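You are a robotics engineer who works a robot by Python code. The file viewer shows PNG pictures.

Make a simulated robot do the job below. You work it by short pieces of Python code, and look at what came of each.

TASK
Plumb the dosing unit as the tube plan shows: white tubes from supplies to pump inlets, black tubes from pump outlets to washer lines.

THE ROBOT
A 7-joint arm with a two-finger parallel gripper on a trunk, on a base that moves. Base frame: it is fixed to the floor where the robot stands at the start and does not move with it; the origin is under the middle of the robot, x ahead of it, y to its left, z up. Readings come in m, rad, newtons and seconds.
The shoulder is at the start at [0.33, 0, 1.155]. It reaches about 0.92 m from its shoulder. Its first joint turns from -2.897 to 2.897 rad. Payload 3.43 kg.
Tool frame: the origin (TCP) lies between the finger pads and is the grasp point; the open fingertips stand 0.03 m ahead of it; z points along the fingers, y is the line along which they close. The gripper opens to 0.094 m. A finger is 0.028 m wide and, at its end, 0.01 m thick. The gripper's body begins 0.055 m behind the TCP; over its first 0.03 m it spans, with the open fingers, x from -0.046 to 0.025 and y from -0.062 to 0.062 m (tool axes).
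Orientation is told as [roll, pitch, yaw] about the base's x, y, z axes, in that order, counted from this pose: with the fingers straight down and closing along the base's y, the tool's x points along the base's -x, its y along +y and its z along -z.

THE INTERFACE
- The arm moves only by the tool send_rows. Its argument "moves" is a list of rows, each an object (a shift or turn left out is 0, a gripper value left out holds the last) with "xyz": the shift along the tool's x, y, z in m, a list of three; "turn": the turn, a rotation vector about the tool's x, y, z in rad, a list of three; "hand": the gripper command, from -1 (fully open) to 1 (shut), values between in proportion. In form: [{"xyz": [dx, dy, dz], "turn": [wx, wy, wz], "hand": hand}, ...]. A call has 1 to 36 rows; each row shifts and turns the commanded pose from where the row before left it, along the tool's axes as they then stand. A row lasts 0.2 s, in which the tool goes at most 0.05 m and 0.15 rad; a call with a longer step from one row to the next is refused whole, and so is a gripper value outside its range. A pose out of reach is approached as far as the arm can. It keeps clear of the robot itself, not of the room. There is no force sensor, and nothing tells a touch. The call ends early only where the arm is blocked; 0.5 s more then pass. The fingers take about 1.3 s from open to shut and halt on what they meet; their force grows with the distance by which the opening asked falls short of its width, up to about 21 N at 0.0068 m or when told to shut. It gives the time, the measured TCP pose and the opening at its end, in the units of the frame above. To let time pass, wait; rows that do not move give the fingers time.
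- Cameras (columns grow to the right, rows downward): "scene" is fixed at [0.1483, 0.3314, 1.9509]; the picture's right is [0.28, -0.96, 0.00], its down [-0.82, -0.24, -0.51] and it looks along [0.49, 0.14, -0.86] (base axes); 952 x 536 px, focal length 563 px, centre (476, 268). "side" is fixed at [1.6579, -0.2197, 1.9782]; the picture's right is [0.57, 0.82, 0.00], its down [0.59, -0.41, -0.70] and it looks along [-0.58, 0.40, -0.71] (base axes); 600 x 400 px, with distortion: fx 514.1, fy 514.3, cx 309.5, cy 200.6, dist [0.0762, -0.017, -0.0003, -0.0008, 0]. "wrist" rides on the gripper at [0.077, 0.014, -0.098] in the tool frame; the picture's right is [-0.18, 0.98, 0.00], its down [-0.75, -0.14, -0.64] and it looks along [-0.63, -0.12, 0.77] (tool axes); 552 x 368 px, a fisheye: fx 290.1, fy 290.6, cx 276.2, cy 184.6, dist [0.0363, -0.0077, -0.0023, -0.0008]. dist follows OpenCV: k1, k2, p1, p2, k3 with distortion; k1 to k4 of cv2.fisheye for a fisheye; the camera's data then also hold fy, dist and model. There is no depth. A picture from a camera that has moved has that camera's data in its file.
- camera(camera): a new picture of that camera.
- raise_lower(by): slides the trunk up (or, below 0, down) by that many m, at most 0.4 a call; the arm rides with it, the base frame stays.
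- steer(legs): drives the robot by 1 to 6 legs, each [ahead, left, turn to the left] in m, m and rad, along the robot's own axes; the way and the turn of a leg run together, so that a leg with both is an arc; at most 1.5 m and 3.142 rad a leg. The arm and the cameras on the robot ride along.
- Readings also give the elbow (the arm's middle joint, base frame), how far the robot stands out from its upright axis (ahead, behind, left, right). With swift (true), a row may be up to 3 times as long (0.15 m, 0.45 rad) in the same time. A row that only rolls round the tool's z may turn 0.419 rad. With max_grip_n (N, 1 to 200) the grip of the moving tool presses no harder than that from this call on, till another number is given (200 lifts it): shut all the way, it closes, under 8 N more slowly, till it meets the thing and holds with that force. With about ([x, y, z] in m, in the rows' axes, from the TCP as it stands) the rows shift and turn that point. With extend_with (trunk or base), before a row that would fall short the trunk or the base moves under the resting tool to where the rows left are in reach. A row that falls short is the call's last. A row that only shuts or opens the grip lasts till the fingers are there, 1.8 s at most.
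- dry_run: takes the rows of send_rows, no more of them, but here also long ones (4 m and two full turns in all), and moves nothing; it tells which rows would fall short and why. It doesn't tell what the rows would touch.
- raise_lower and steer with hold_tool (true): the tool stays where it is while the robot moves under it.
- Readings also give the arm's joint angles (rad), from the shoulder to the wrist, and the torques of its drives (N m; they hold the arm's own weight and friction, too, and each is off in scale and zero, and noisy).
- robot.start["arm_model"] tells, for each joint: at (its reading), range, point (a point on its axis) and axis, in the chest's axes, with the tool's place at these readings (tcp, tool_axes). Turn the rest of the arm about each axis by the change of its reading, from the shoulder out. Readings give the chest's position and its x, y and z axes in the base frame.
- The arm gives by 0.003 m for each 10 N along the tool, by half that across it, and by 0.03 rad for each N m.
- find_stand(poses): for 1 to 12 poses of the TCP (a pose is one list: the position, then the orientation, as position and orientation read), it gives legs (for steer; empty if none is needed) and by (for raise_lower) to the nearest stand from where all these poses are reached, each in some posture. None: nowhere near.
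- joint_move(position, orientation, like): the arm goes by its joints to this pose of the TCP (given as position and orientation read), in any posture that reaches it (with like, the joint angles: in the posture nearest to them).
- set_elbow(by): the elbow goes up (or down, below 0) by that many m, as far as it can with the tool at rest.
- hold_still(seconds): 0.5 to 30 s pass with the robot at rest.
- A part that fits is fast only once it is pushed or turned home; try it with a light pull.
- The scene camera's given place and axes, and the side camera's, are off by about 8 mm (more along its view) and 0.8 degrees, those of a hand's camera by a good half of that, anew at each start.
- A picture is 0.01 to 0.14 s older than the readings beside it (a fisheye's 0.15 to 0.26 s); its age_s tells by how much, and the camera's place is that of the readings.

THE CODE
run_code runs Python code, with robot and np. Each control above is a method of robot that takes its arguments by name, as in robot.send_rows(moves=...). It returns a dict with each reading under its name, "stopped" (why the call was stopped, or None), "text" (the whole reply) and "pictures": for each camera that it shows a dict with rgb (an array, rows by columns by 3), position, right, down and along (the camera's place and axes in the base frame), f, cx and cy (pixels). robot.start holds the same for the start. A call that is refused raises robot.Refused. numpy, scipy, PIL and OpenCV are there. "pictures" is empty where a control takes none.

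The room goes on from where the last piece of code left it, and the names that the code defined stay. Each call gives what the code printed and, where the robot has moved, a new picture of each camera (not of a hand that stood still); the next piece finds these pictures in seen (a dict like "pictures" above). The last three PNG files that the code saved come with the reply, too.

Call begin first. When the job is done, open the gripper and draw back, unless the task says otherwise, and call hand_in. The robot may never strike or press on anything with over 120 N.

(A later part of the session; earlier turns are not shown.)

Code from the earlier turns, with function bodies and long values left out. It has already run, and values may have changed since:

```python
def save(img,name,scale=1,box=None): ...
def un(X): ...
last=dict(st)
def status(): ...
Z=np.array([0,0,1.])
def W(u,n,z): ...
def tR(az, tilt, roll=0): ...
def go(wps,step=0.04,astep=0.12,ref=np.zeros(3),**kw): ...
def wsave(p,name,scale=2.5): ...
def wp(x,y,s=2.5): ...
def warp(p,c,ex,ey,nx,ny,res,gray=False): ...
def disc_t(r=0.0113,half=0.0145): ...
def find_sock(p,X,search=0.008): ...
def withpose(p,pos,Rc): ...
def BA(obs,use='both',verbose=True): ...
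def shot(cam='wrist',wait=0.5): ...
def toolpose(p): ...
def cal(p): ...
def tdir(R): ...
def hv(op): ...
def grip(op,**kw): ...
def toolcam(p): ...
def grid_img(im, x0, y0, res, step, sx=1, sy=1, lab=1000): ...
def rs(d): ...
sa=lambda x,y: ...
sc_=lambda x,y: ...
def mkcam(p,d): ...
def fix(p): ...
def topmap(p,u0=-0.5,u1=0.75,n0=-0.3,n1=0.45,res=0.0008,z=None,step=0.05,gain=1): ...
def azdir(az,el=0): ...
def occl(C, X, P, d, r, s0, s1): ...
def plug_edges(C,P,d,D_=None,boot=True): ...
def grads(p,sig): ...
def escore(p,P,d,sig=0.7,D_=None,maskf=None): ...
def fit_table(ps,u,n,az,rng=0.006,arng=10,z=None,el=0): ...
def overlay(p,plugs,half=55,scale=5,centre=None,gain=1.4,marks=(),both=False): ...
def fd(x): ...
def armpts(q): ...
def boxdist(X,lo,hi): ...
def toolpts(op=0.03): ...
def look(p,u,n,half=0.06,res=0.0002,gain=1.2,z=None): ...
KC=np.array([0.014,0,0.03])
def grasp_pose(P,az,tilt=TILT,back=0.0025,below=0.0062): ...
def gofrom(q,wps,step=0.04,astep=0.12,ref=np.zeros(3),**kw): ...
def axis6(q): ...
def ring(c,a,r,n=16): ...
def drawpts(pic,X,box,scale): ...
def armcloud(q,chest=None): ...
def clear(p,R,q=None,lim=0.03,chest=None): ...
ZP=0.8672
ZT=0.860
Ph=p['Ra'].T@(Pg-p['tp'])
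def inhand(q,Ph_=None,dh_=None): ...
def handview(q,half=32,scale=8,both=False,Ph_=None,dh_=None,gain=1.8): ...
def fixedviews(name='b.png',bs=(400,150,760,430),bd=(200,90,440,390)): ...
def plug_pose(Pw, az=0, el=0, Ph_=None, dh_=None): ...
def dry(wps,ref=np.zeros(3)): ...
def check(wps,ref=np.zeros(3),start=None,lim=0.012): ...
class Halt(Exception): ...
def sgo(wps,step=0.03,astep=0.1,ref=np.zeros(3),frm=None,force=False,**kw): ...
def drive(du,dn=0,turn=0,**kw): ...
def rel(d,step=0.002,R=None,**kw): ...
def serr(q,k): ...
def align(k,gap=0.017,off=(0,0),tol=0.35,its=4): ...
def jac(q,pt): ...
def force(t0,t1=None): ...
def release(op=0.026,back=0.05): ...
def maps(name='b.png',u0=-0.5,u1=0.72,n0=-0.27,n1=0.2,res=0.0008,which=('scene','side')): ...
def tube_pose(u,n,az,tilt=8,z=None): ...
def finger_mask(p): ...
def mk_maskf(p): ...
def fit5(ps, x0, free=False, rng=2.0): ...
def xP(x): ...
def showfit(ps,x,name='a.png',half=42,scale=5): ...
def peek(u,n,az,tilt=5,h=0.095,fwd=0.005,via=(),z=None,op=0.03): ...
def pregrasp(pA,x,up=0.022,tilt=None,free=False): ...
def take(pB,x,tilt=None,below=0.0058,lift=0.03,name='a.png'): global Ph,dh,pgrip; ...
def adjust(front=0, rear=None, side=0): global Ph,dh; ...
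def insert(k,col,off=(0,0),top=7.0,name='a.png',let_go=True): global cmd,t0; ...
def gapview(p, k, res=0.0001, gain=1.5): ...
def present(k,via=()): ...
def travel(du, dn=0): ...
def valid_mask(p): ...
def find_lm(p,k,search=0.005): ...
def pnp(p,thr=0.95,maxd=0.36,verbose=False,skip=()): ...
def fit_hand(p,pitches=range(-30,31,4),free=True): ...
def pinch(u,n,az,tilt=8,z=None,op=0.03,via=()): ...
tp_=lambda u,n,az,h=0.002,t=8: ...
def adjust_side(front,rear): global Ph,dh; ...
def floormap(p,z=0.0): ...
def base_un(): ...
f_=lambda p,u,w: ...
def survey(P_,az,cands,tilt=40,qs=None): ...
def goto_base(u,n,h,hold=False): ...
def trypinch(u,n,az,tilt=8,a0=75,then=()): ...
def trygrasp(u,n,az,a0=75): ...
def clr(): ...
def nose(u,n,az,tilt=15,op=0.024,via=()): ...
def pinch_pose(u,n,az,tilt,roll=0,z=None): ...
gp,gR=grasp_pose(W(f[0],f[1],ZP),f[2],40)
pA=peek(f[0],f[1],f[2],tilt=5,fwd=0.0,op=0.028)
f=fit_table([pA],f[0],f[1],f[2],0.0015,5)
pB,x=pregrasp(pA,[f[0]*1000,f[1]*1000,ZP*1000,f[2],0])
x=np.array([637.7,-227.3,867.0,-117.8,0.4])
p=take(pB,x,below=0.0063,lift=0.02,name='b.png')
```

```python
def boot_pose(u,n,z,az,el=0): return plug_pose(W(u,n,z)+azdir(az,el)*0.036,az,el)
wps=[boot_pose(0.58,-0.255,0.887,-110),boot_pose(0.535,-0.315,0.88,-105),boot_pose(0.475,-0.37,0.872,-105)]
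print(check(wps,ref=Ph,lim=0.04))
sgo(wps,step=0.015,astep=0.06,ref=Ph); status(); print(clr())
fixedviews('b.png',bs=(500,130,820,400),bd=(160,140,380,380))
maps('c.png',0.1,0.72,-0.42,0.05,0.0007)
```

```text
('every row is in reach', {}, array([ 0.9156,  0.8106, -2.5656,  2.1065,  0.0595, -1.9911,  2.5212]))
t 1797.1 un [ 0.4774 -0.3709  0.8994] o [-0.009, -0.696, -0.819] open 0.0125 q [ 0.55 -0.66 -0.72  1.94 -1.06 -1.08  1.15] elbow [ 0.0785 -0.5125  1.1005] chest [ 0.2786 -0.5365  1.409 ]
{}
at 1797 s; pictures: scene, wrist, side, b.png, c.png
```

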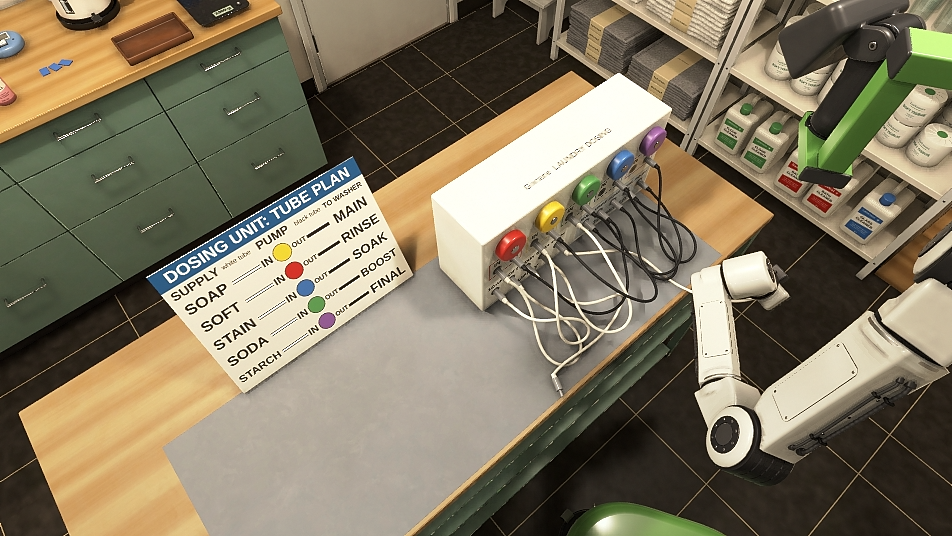

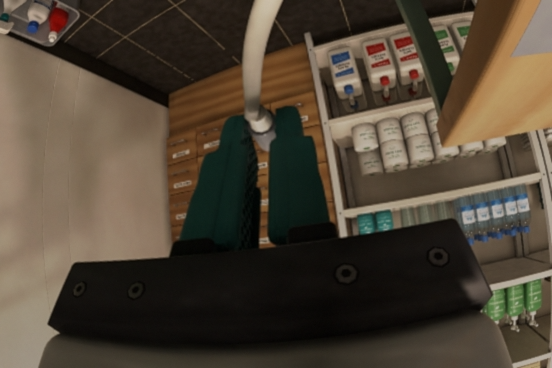

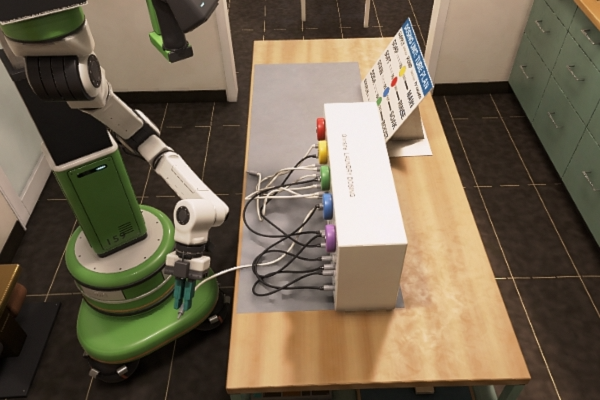

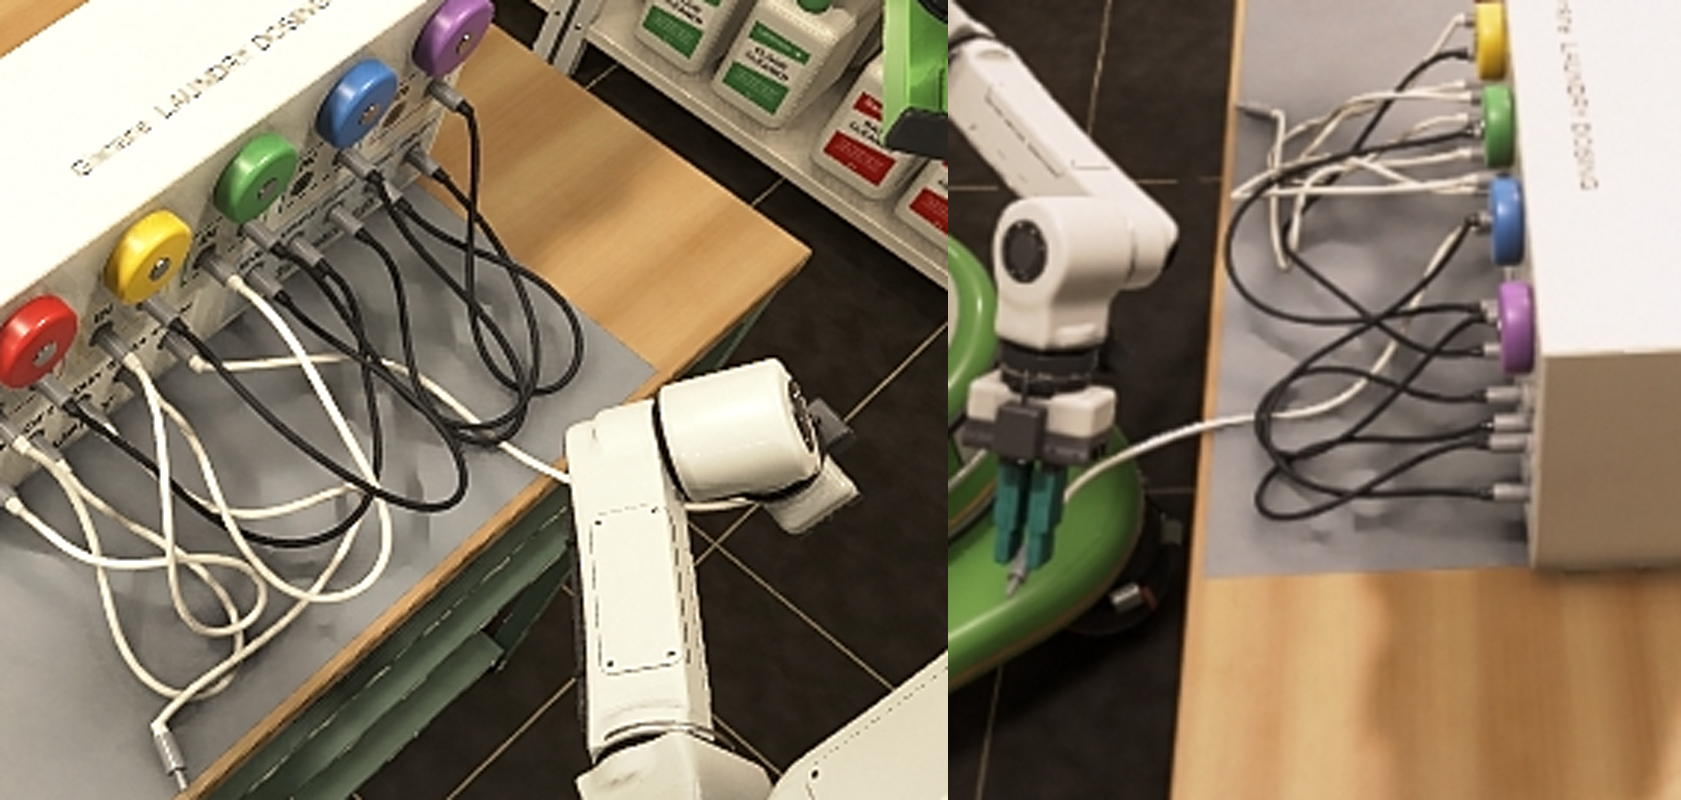

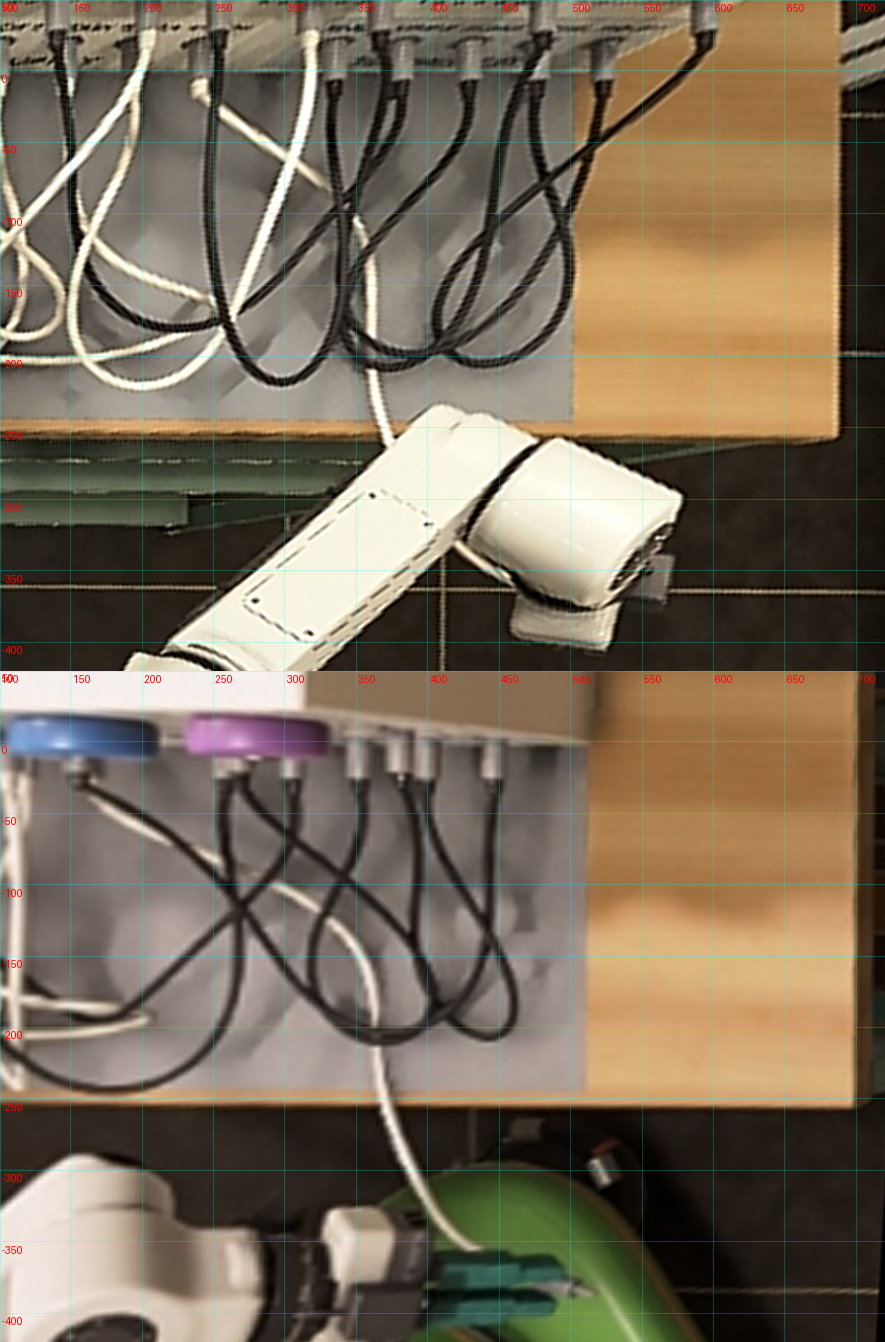

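```python
wps=[boot_pose(0.42,-0.41,0.875,-115),boot_pose(0.375,-0.43,0.885,-120)]
print(check(wps,ref=Ph,lim=0.04))
sgo(wps,step=0.015,astep=0.06,ref=Ph); status(); print(clr())
fixedviews('b.png',bs=(500,130,820,400),bd=(140,120,380,380))
```

```text
('every row is in reach', {}, array([ 0.494 , -0.9412, -0.6193,  2.0322, -1.2595, -1.0627,  1.4866]))
t 1799.5 un [ 0.3796 -0.4321  0.9109] o [0.011, -0.69, -1.093] open 0.0125 q [ 0.49 -0.94 -0.61  2.04 -1.25 -1.05  1.48] elbow [-0.0046 -0.5312  1.1674] chest [ 0.2786 -0.5365  1.409 ]
{}
at 1800 s; pictures: scene, wrist, side, b.png
```

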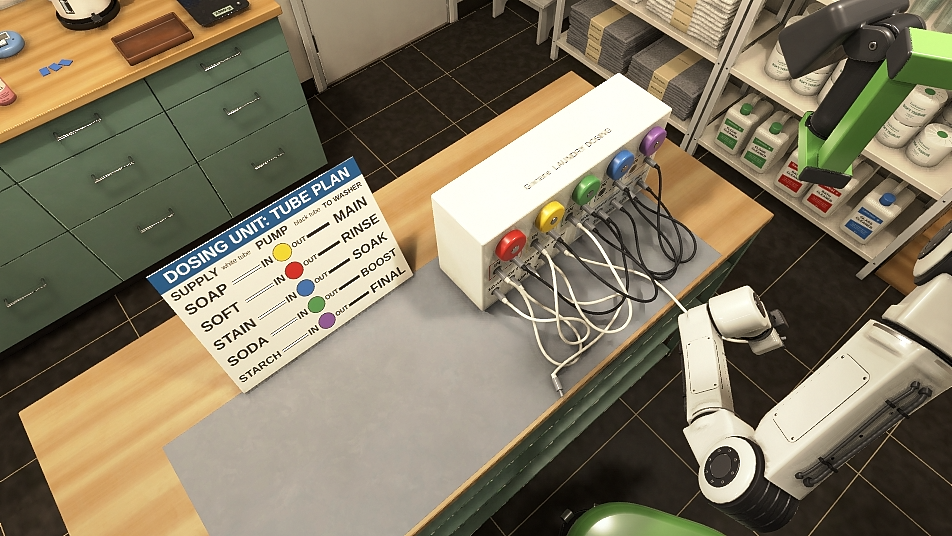

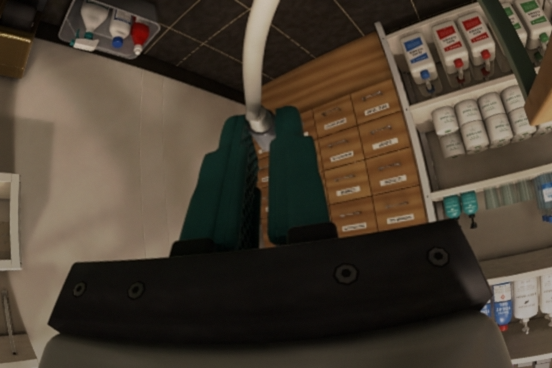

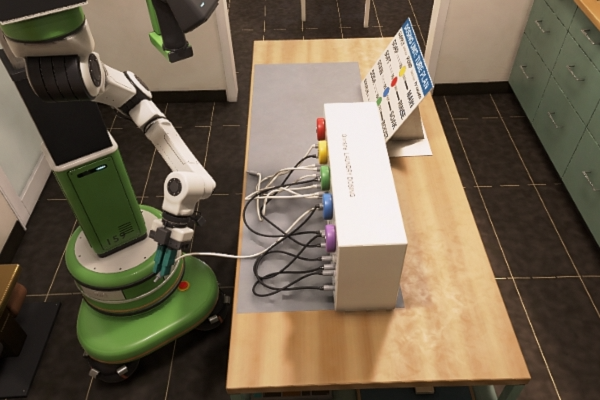

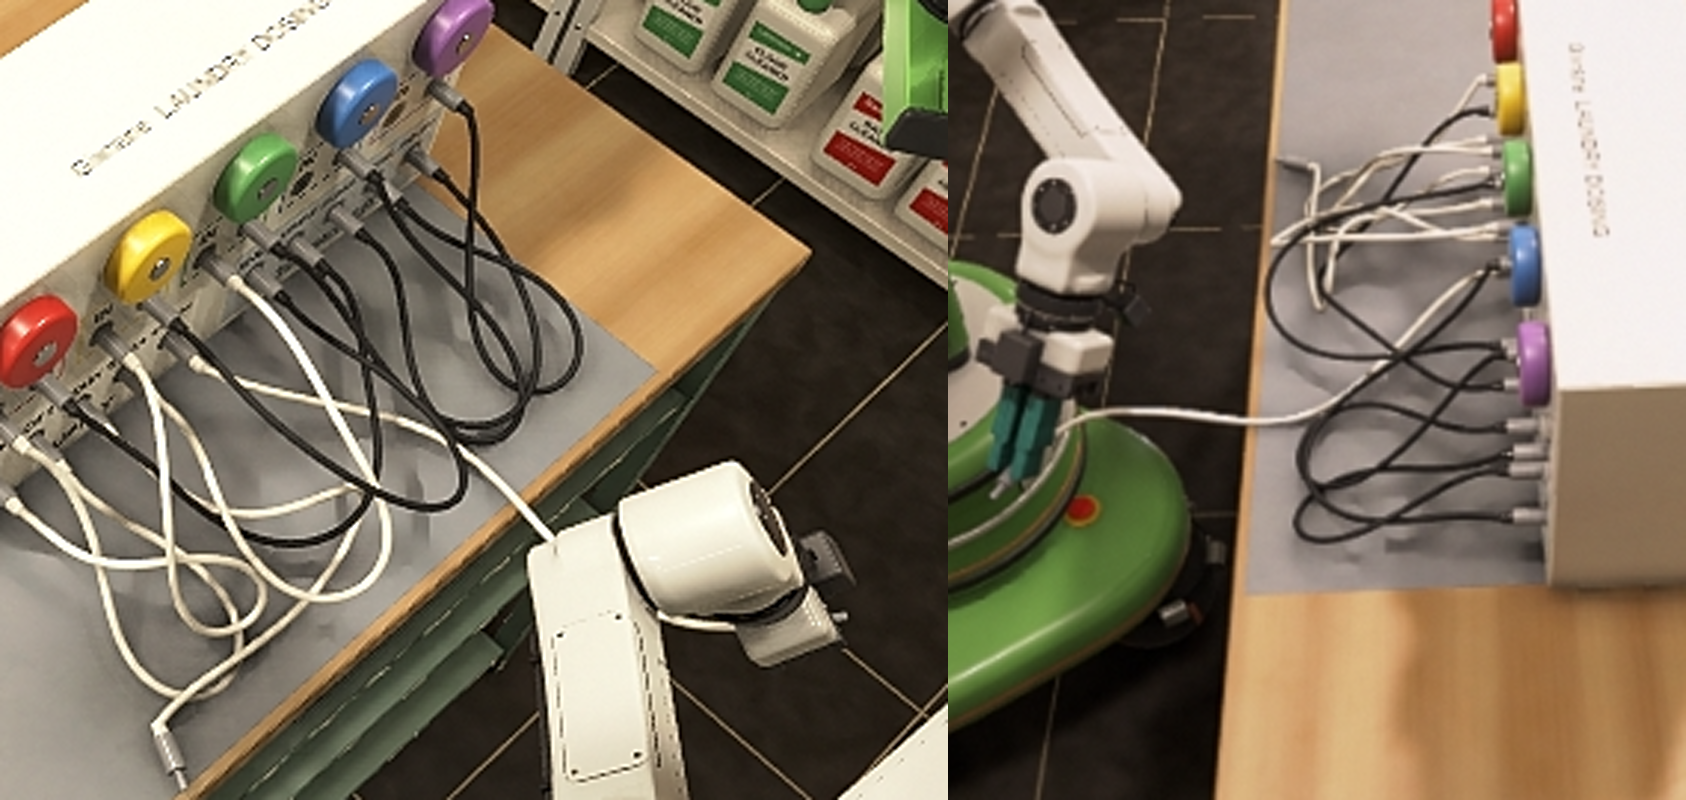

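```python
wps=[boot_pose(0.40,-0.38,0.97,-100),boot_pose(0.43,-0.31,1.02,-70),boot_pose(0.44,-0.24,1.04,-35),plug_pose(W(0.435,-0.13,1.04),0,0)]
print(check(wps,ref=Ph,lim=0.04))
sgo(wps,step=0.02,astep=0.08,ref=Ph); status(); print(clr())
fixedviews('b.png',bs=(500,130,820,400),bd=(140,120,380,380))
save(handview(pnp(shot()),both=True,gain=1.7,scale=6),'a.png')
```

```text
('every row is in reach', {}, array([ 0.2107, -0.0979, -0.8241,  2.4012,  0.1961, -1.6884, -0.3356]))
t 1805.9 un [ 0.4344 -0.1622  1.0666] o [0.01, -0.692, 1.004] open 0.0125 q [ 0.23 -0.1  -0.84  2.4   0.2  -1.7  -0.34] elbow [ 0.2579 -0.5103  1.0358] chest [ 0.2786 -0.5365  1.409 ]
{}
at 1806 s; pictures: scene, wrist, side, b.png, a.png
```

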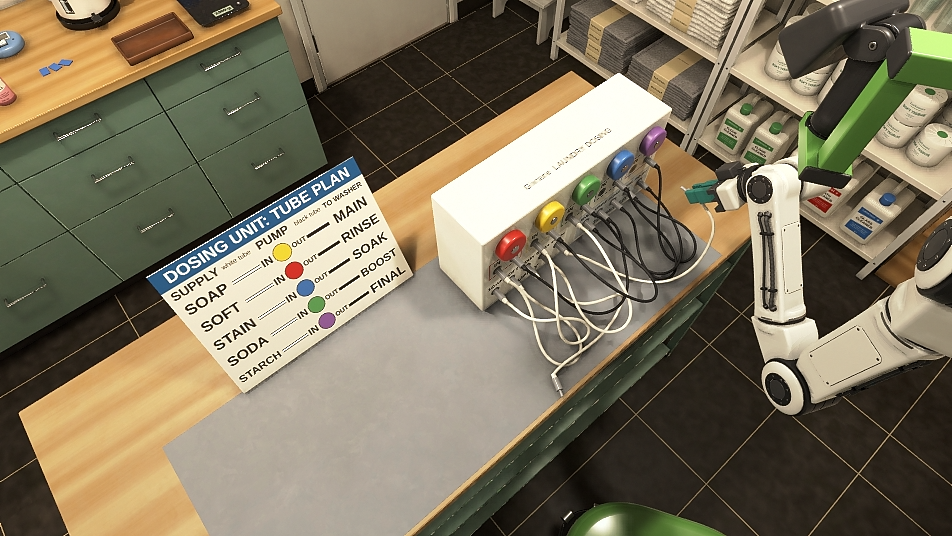

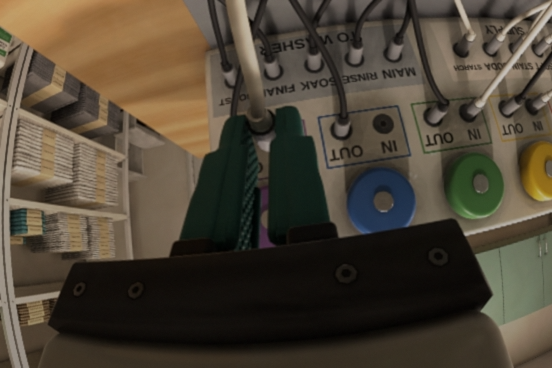

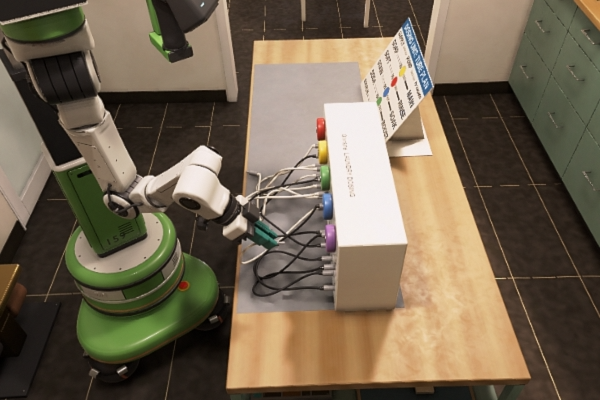

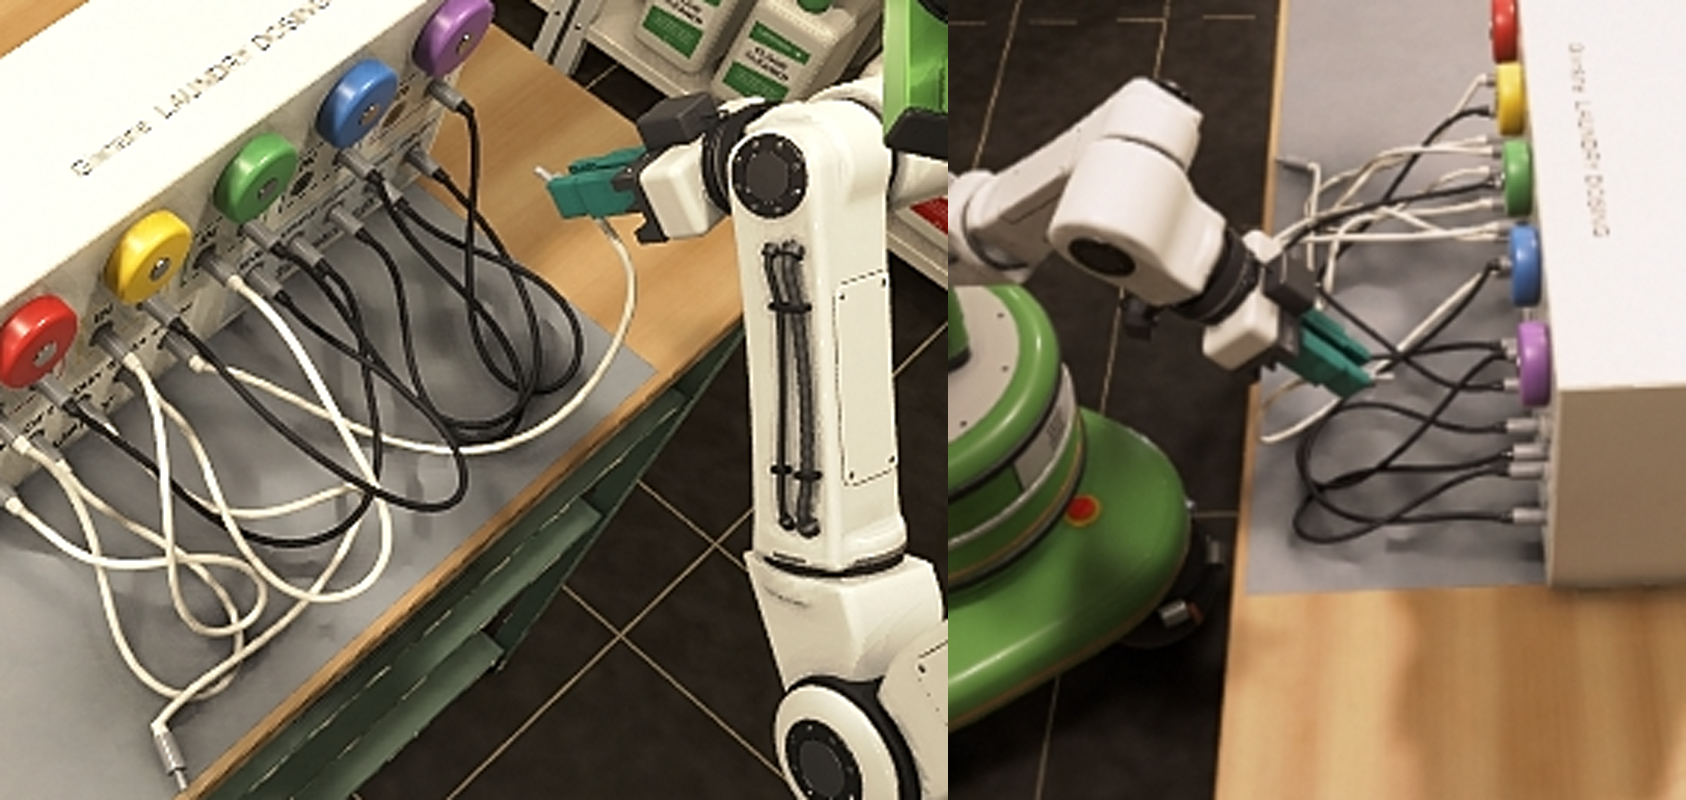

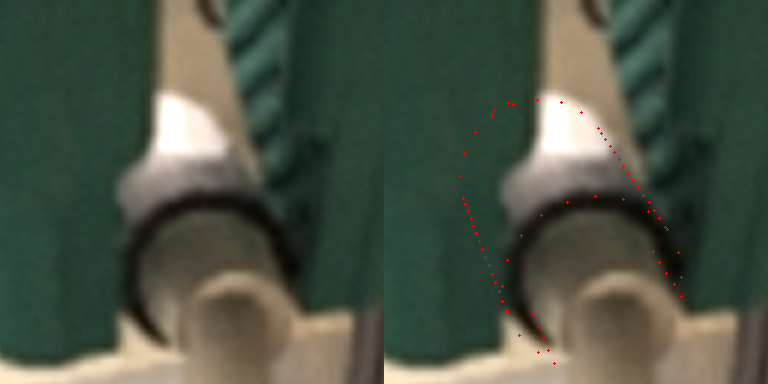

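```python
p=present('U9'); fixedviews('b.png',bs=(560,110,760,300),bd=(220,170,380,330))
```

```text
pnp 6 [-0.3 -0.4  0.5 -0.1  0.  -0. ] rms 0.04
t 1809.1 un [ 0.4379 -0.0561  1.0223] o [-0.005, -0.691, 1.012] open 0.0125 q [ 0.1   0.13 -0.93  2.05  0.2  -1.44 -0.11] elbow [ 0.3276 -0.478   1.0427] chest [ 0.2787 -0.5365  1.409 ]
at 1809 s; pictures: scene, wrist, side, a.png, b.png
```

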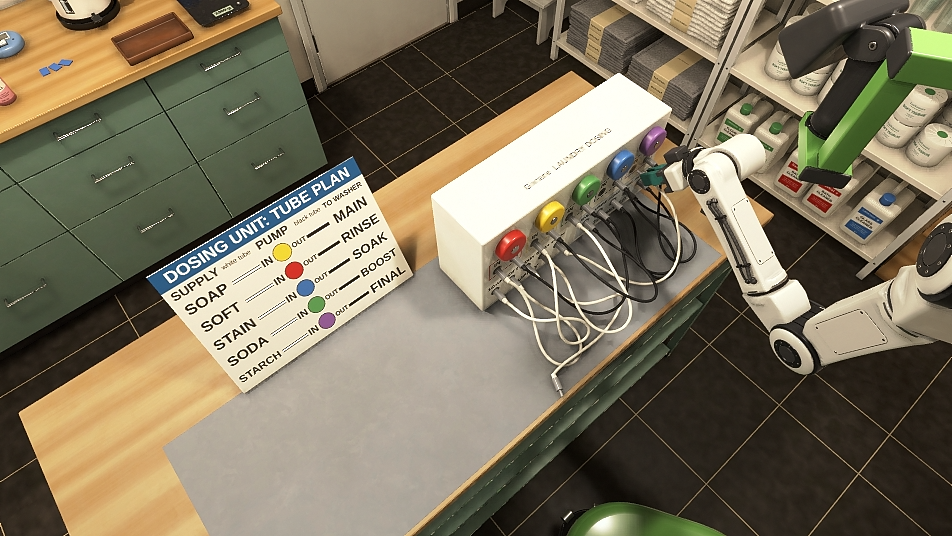

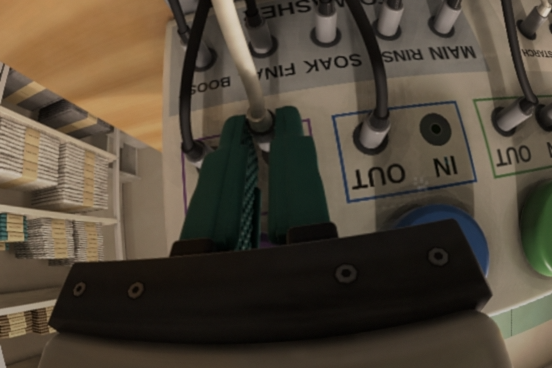

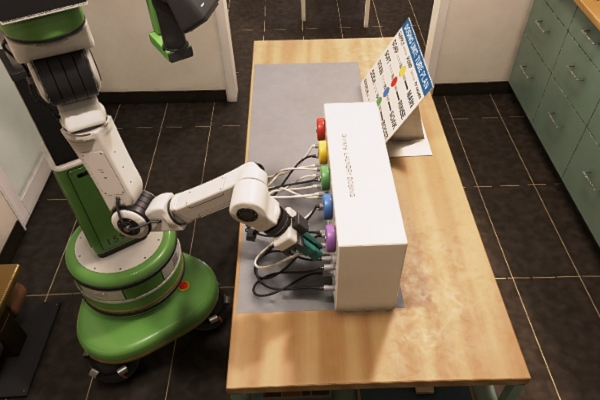

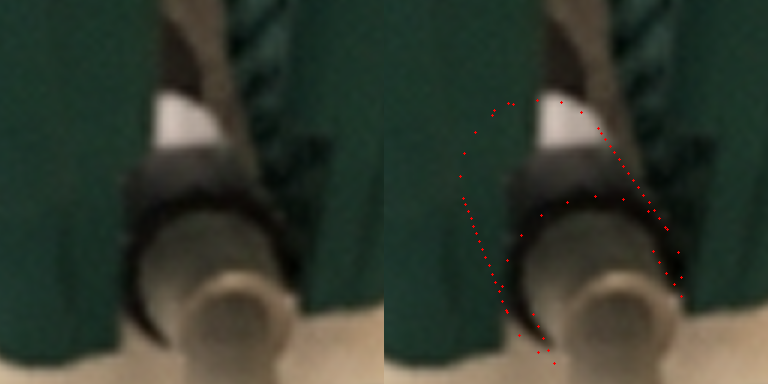

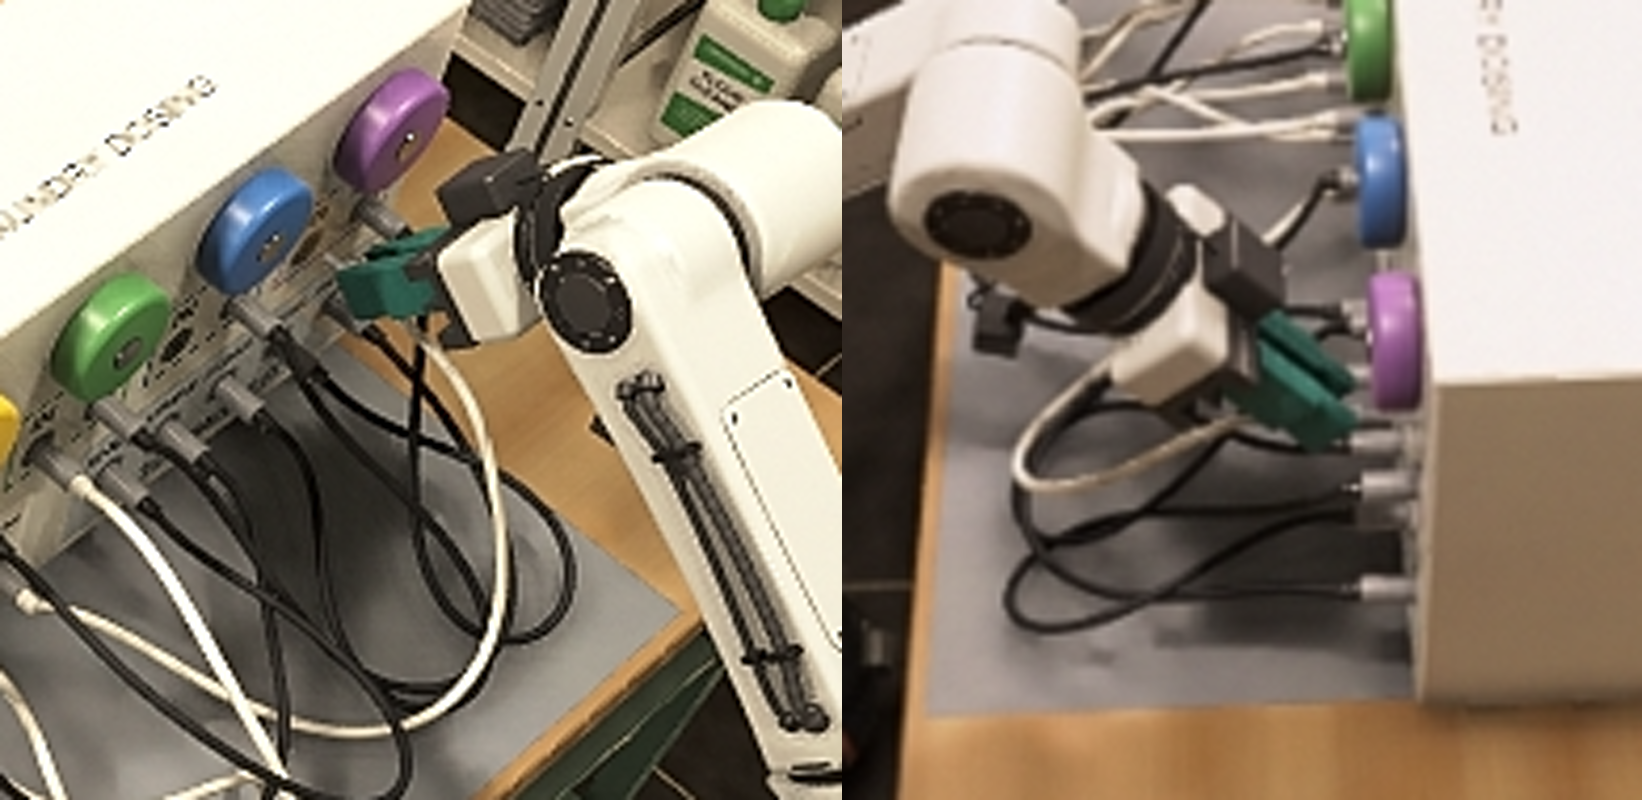

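```python
adjust(1.0,0.1); insert('U9','W'); status()
fixedviews('b.png',bs=(500,110,780,400),bd=(200,140,380,340))
```

```text
Ph [-0.0086  0.0007  0.0407] pitch change 0.1
 align U9 [  1.97 -23.65  -0.28] ang 0.12 n 6
 align U9 [  0.59 -17.57   0.47] ang 0.14 n 6
 align U9 [ -0.09 -16.74   0.15] ang 0.17 n 6
 cmd -6.0 meas [-0.3 -7.6  0.2] 6 0.0125 F [-0.2  4.7 -1.1]
 cmd 1.0 meas [-0.1 -4.9  0. ] 6 0.0124 F [ 1.6 13.  -0.3]
 cmd 5.0 meas [ 0.  -0.3 -0.2] 6 0.0125 F [ 1.8 13.1 -0.7]
 cmd 7.0 meas [-0.  -0.2 -0.3] 6 0.0125 F [ 0.9 17.9  0.1]
 cmd -1.7 meas [-0.1 -0.2  0.1] 6 0.0124 F [-0.2 -3.8 -1.3]
SEATED U9 {'L1': 'W', 'L5': 'W', 'L10': 'B', 'L9': 'B', 'U10': 'B', 'L2': 'W', 'U1': 'W', 'L3': 'W', 'L7': 'B', 'U2': 'B', 'L4': 'W', 'U5': 'W', 'U3': 'W', 'L6': 'B', 'U4': 'B', 'L8': 'B', 'U6': 'B', 'U8': 'B', 'U9': 'W'}
t 1822.6 un [ 0.4335 -0.077   1.1001] o [0.0, -0.699, 1.006] open 0.0262 q [ 0.12  0.2  -0.95  2.25  0.25 -1.65 -0.02] elbow [ 0.3523 -0.4681  1.0507] chest [ 0.2791 -0.5352  1.4098]
at 1823 s; pictures: scene, wrist, side, a.png, b.png
```

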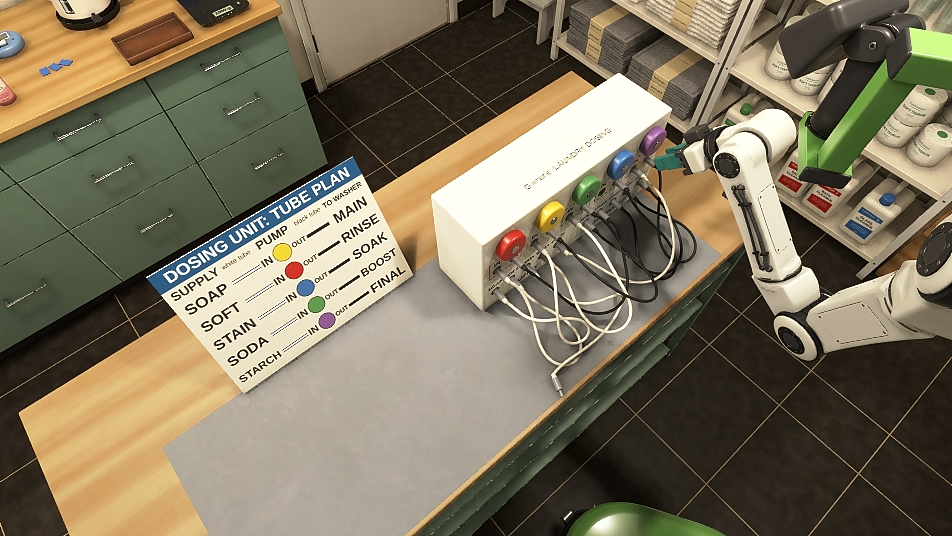

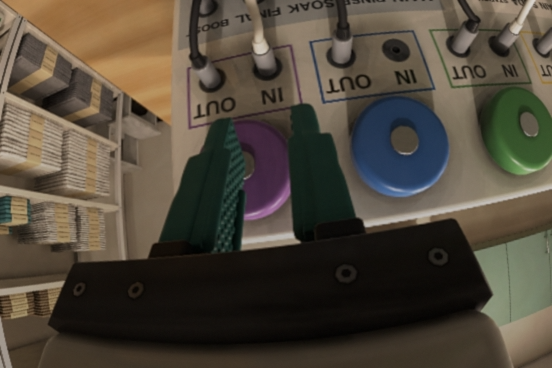

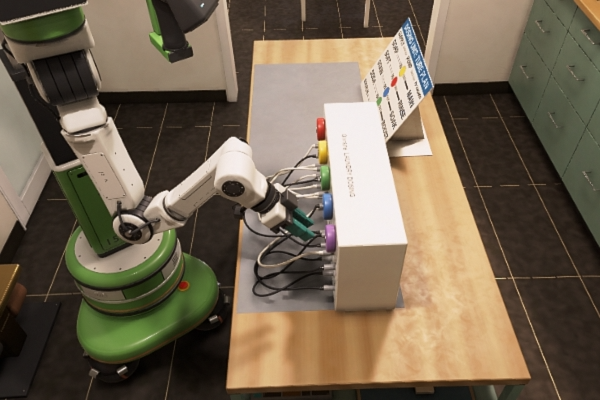

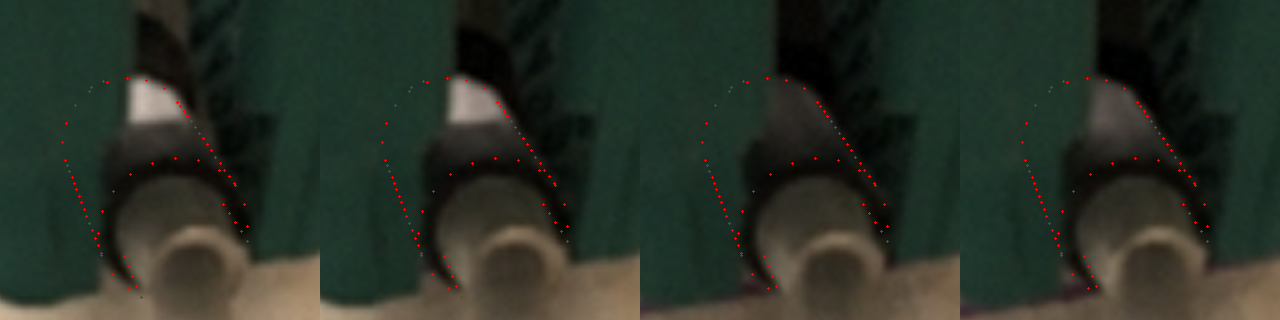

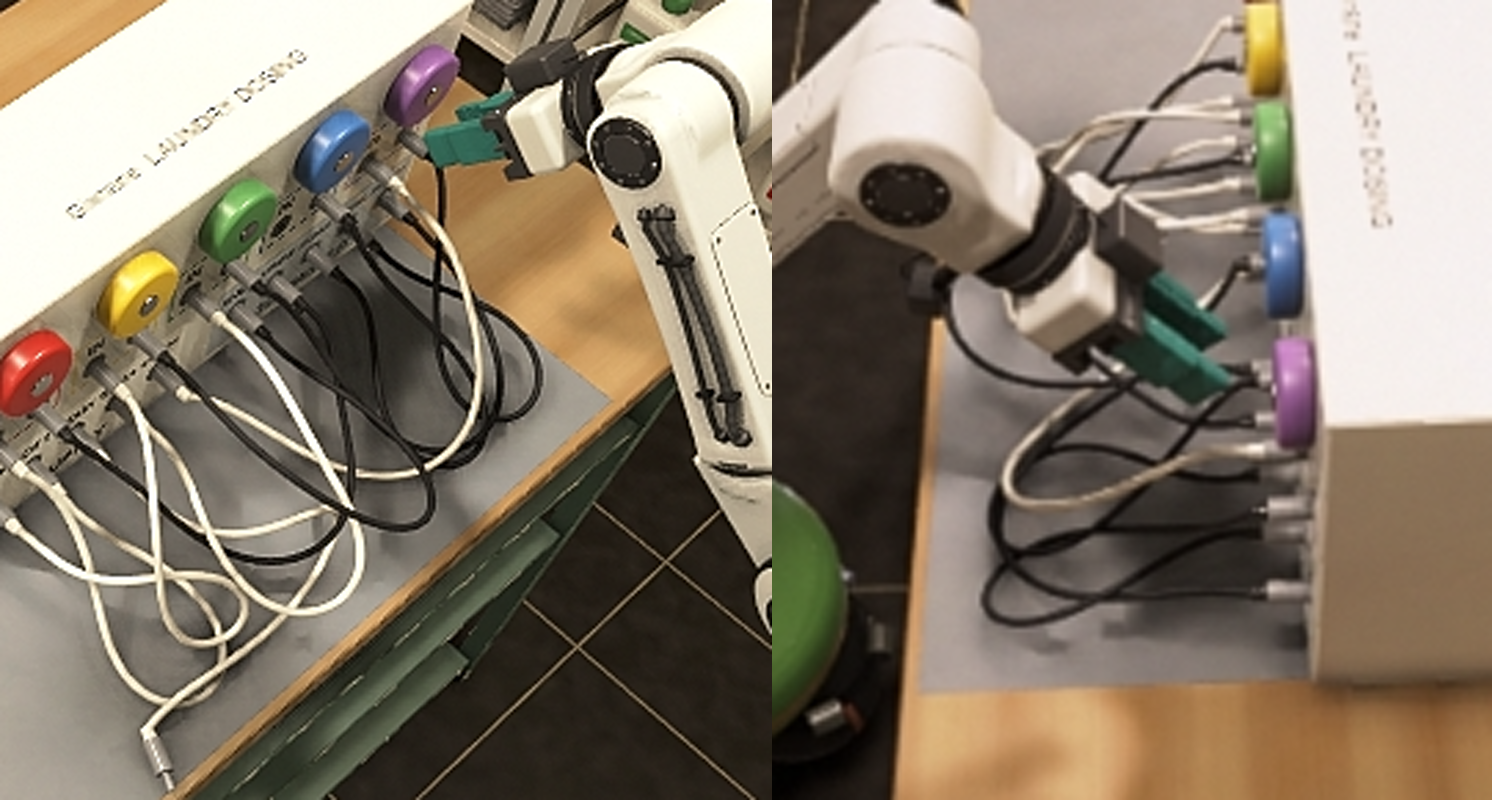

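```python
print(KC)
sgo([(W(0.43,-0.17,1.12),tR(0,20))]); status()
drive(-0.48); status(); print(clr())
```

```text
[0.014 0.    0.03 ]
t 1824.2 un [ 0.4306 -0.169   1.1186] o [-0.001, -0.346, 1.008] open 0.0262 q [ 0.57  0.58 -1.52  2.46  0.63 -2.    0.44] elbow [ 0.4844 -0.501   1.0994] chest [ 0.2789 -0.5351  1.4098]
t 1827.7 un [-0.0508 -0.1696  1.1186] o [-0.001, -0.345, 1.01] open 0.0262 q [ 0.57  0.58 -1.51  2.46  0.64 -2.    0.44] elbow [ 0.0046 -0.5034  1.1023] chest [-0.2027 -0.5361  1.409 ]
{}
at 1828 s; pictures: scene, wrist, side
```

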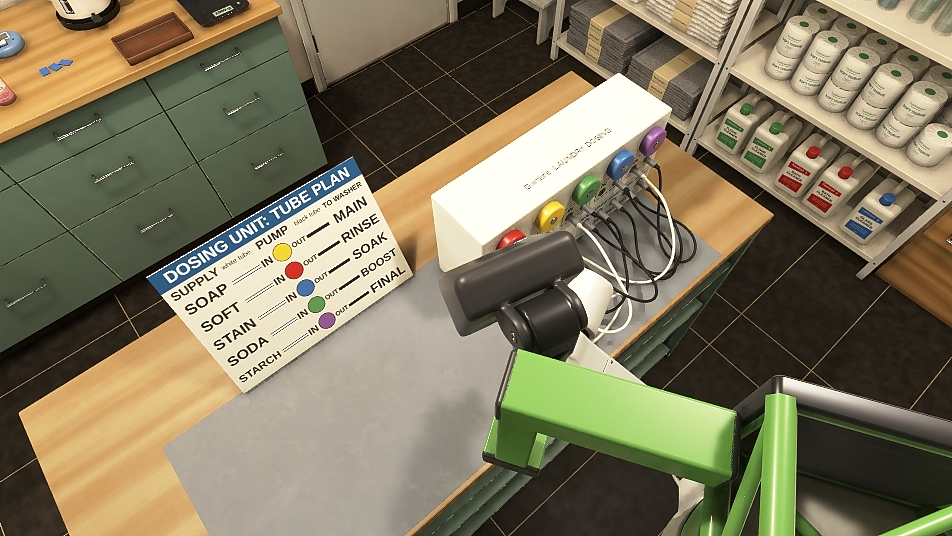

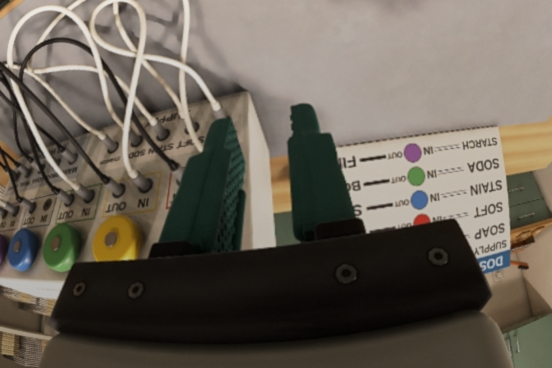

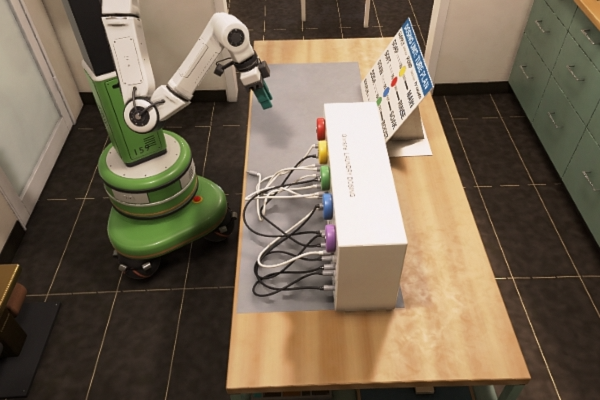

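```python
pA=peek(0.003,-0.218,-17,tilt=3,h=0.11,fwd=0.015,op=0.026,via=[(W(-0.02,-0.21,1.06),tR(-17,5))]); status(); print(clr())
save(np.hstack([look(pA,0.02,-0.2,0.07,0.0002),look(pA,0.1,-0.16,0.175,0.0005)]),'a.png')
f=fit_table([pA],-0.002,-0.23,162,0.0045,10); print(f)
```

```text
t 1830.0 un [ 0.0068 -0.2046  0.9763] o [0.004, -0.052, 0.713] open 0.0262 q [ 0.74  0.85 -1.9   2.15  0.77 -1.69  0.76] elbow [ 0.0683 -0.547   1.1545] chest [-0.2018 -0.5371  1.4101]
{}
Traceback (most recent call last):
  File "code201", line 2, in <module>
    save(np.hstack([look(pA,0.02,-0.2,0.07,0.0002),look(pA,0.1,-0.16,0.175,0.0005)]),'a.png')
         ~~~~~~~~~^^^^^^^^^^^^^^^^^^^^^^^^^^^^^^^^^^^^^^^^^^^^^^^^^^^^^^^^^^^^^^^^^^
ValueError: all the input array dimensions except for the concatenation axis must match exactly, but along dimension 0, the array at index 0 has size 700 and the array at index 1 has size 699
at 1830 s; pictures: scene, wrist, side
```

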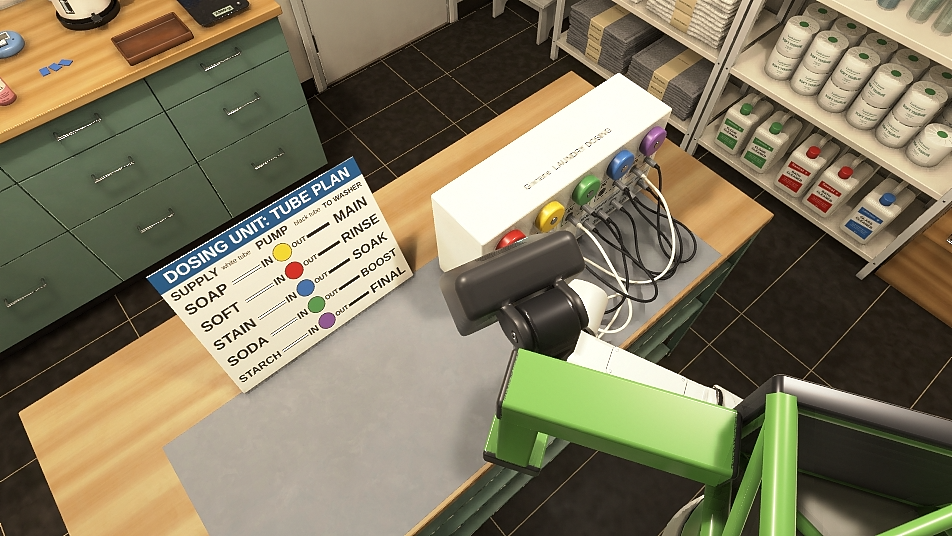

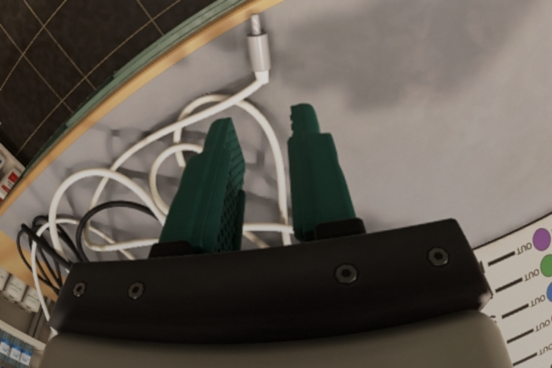

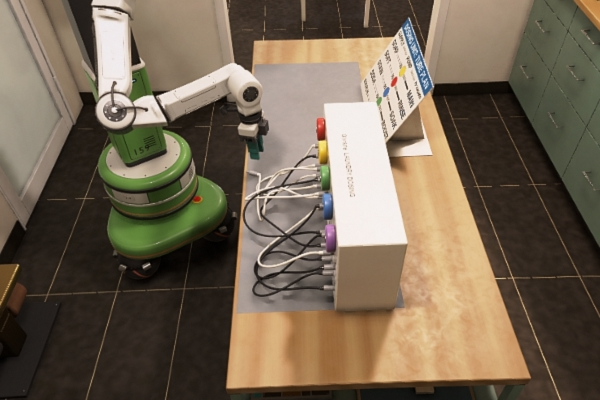

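```python
save(np.hstack([look(pA,0.02,-0.2,0.07,0.0002)[:690],look(pA,0.1,-0.16,0.175,0.0005)[:690]]),'a.png')
f=fit_table([pA],-0.002,-0.23,162,0.0045,10); print(f)
```

```text
(np.float64(-0.0018087352928128912), np.float64(-0.23288968724323814), np.float64(156.65185260393253), np.float64(0.18363124424386162))
at 1830 s; pictures: a.png
```

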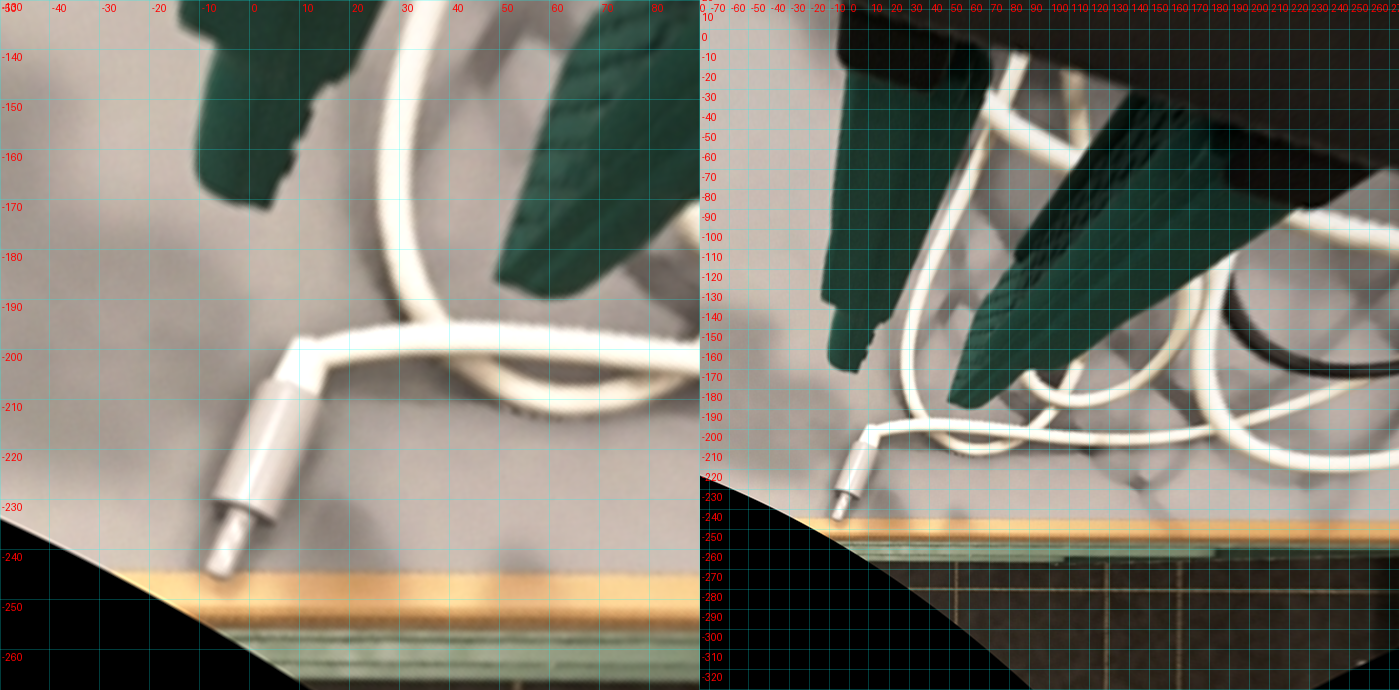

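```python
def rp_(u,n,az,h,t=10):
    # reversed pinch on a plug whose shoulder is at (u,n), pointing along az
    d=un(azdir(az)+W(0,0,0)); return tube_pose(u-0.006*d[0],n-0.006*d[1],az-180,t,ZT+h)
u_,n_,a_=f[:3]
gp,gR=rp_(u_,n_,a_,0.0015)
sgo([(gp+Z*0.05,gR),(gp+Z*0.02,gR)]); p=pnp(shot()); v0=p['rgb'].copy()
sgo([(gp,gR)],frm=p,step=0.005)
grip(0,max_grip_n=15); print(last['opening']); v1=shot()['rgb'].copy()
if not 0.011<last['opening']<0.015: raise Halt('odd')
wps=[rp_(u_,n_,a_,0.008),rp_(-0.04,-0.222,120,0.008),rp_(-0.08,-0.205,92,0.008),rp_(-0.115,-0.185,72,0.008),rp_(-0.135,-0.165,62,0.008)]
print(check(wps,ref=KC,lim=0.03))
sgo(wps,step=0.007,astep=0.07,ref=KC); status()
save(np.hstack([v0,v1,shot()['rgb']]),'a.png')
fixedviews('b.png',bs=(400,200,720,470),bd=(200,90,400,320))
```

```text
0.0131
('every row is in reach', {}, array([ 1.1011, -0.1586, -2.0479,  1.7472, -0.3145, -1.881 ,  1.917 ]))
t 1842.3 un [-0.1294 -0.1674  0.9017] o [0.0, -0.179, -1.048] open 0.0131 q [ 1.05 -0.2  -1.96  1.75 -0.36 -1.88  1.87] elbow [-0.2625 -0.4626  1.0462] chest [-0.2019 -0.5371  1.4105]
at 1843 s; pictures: scene, wrist, side, a.png, b.png
```

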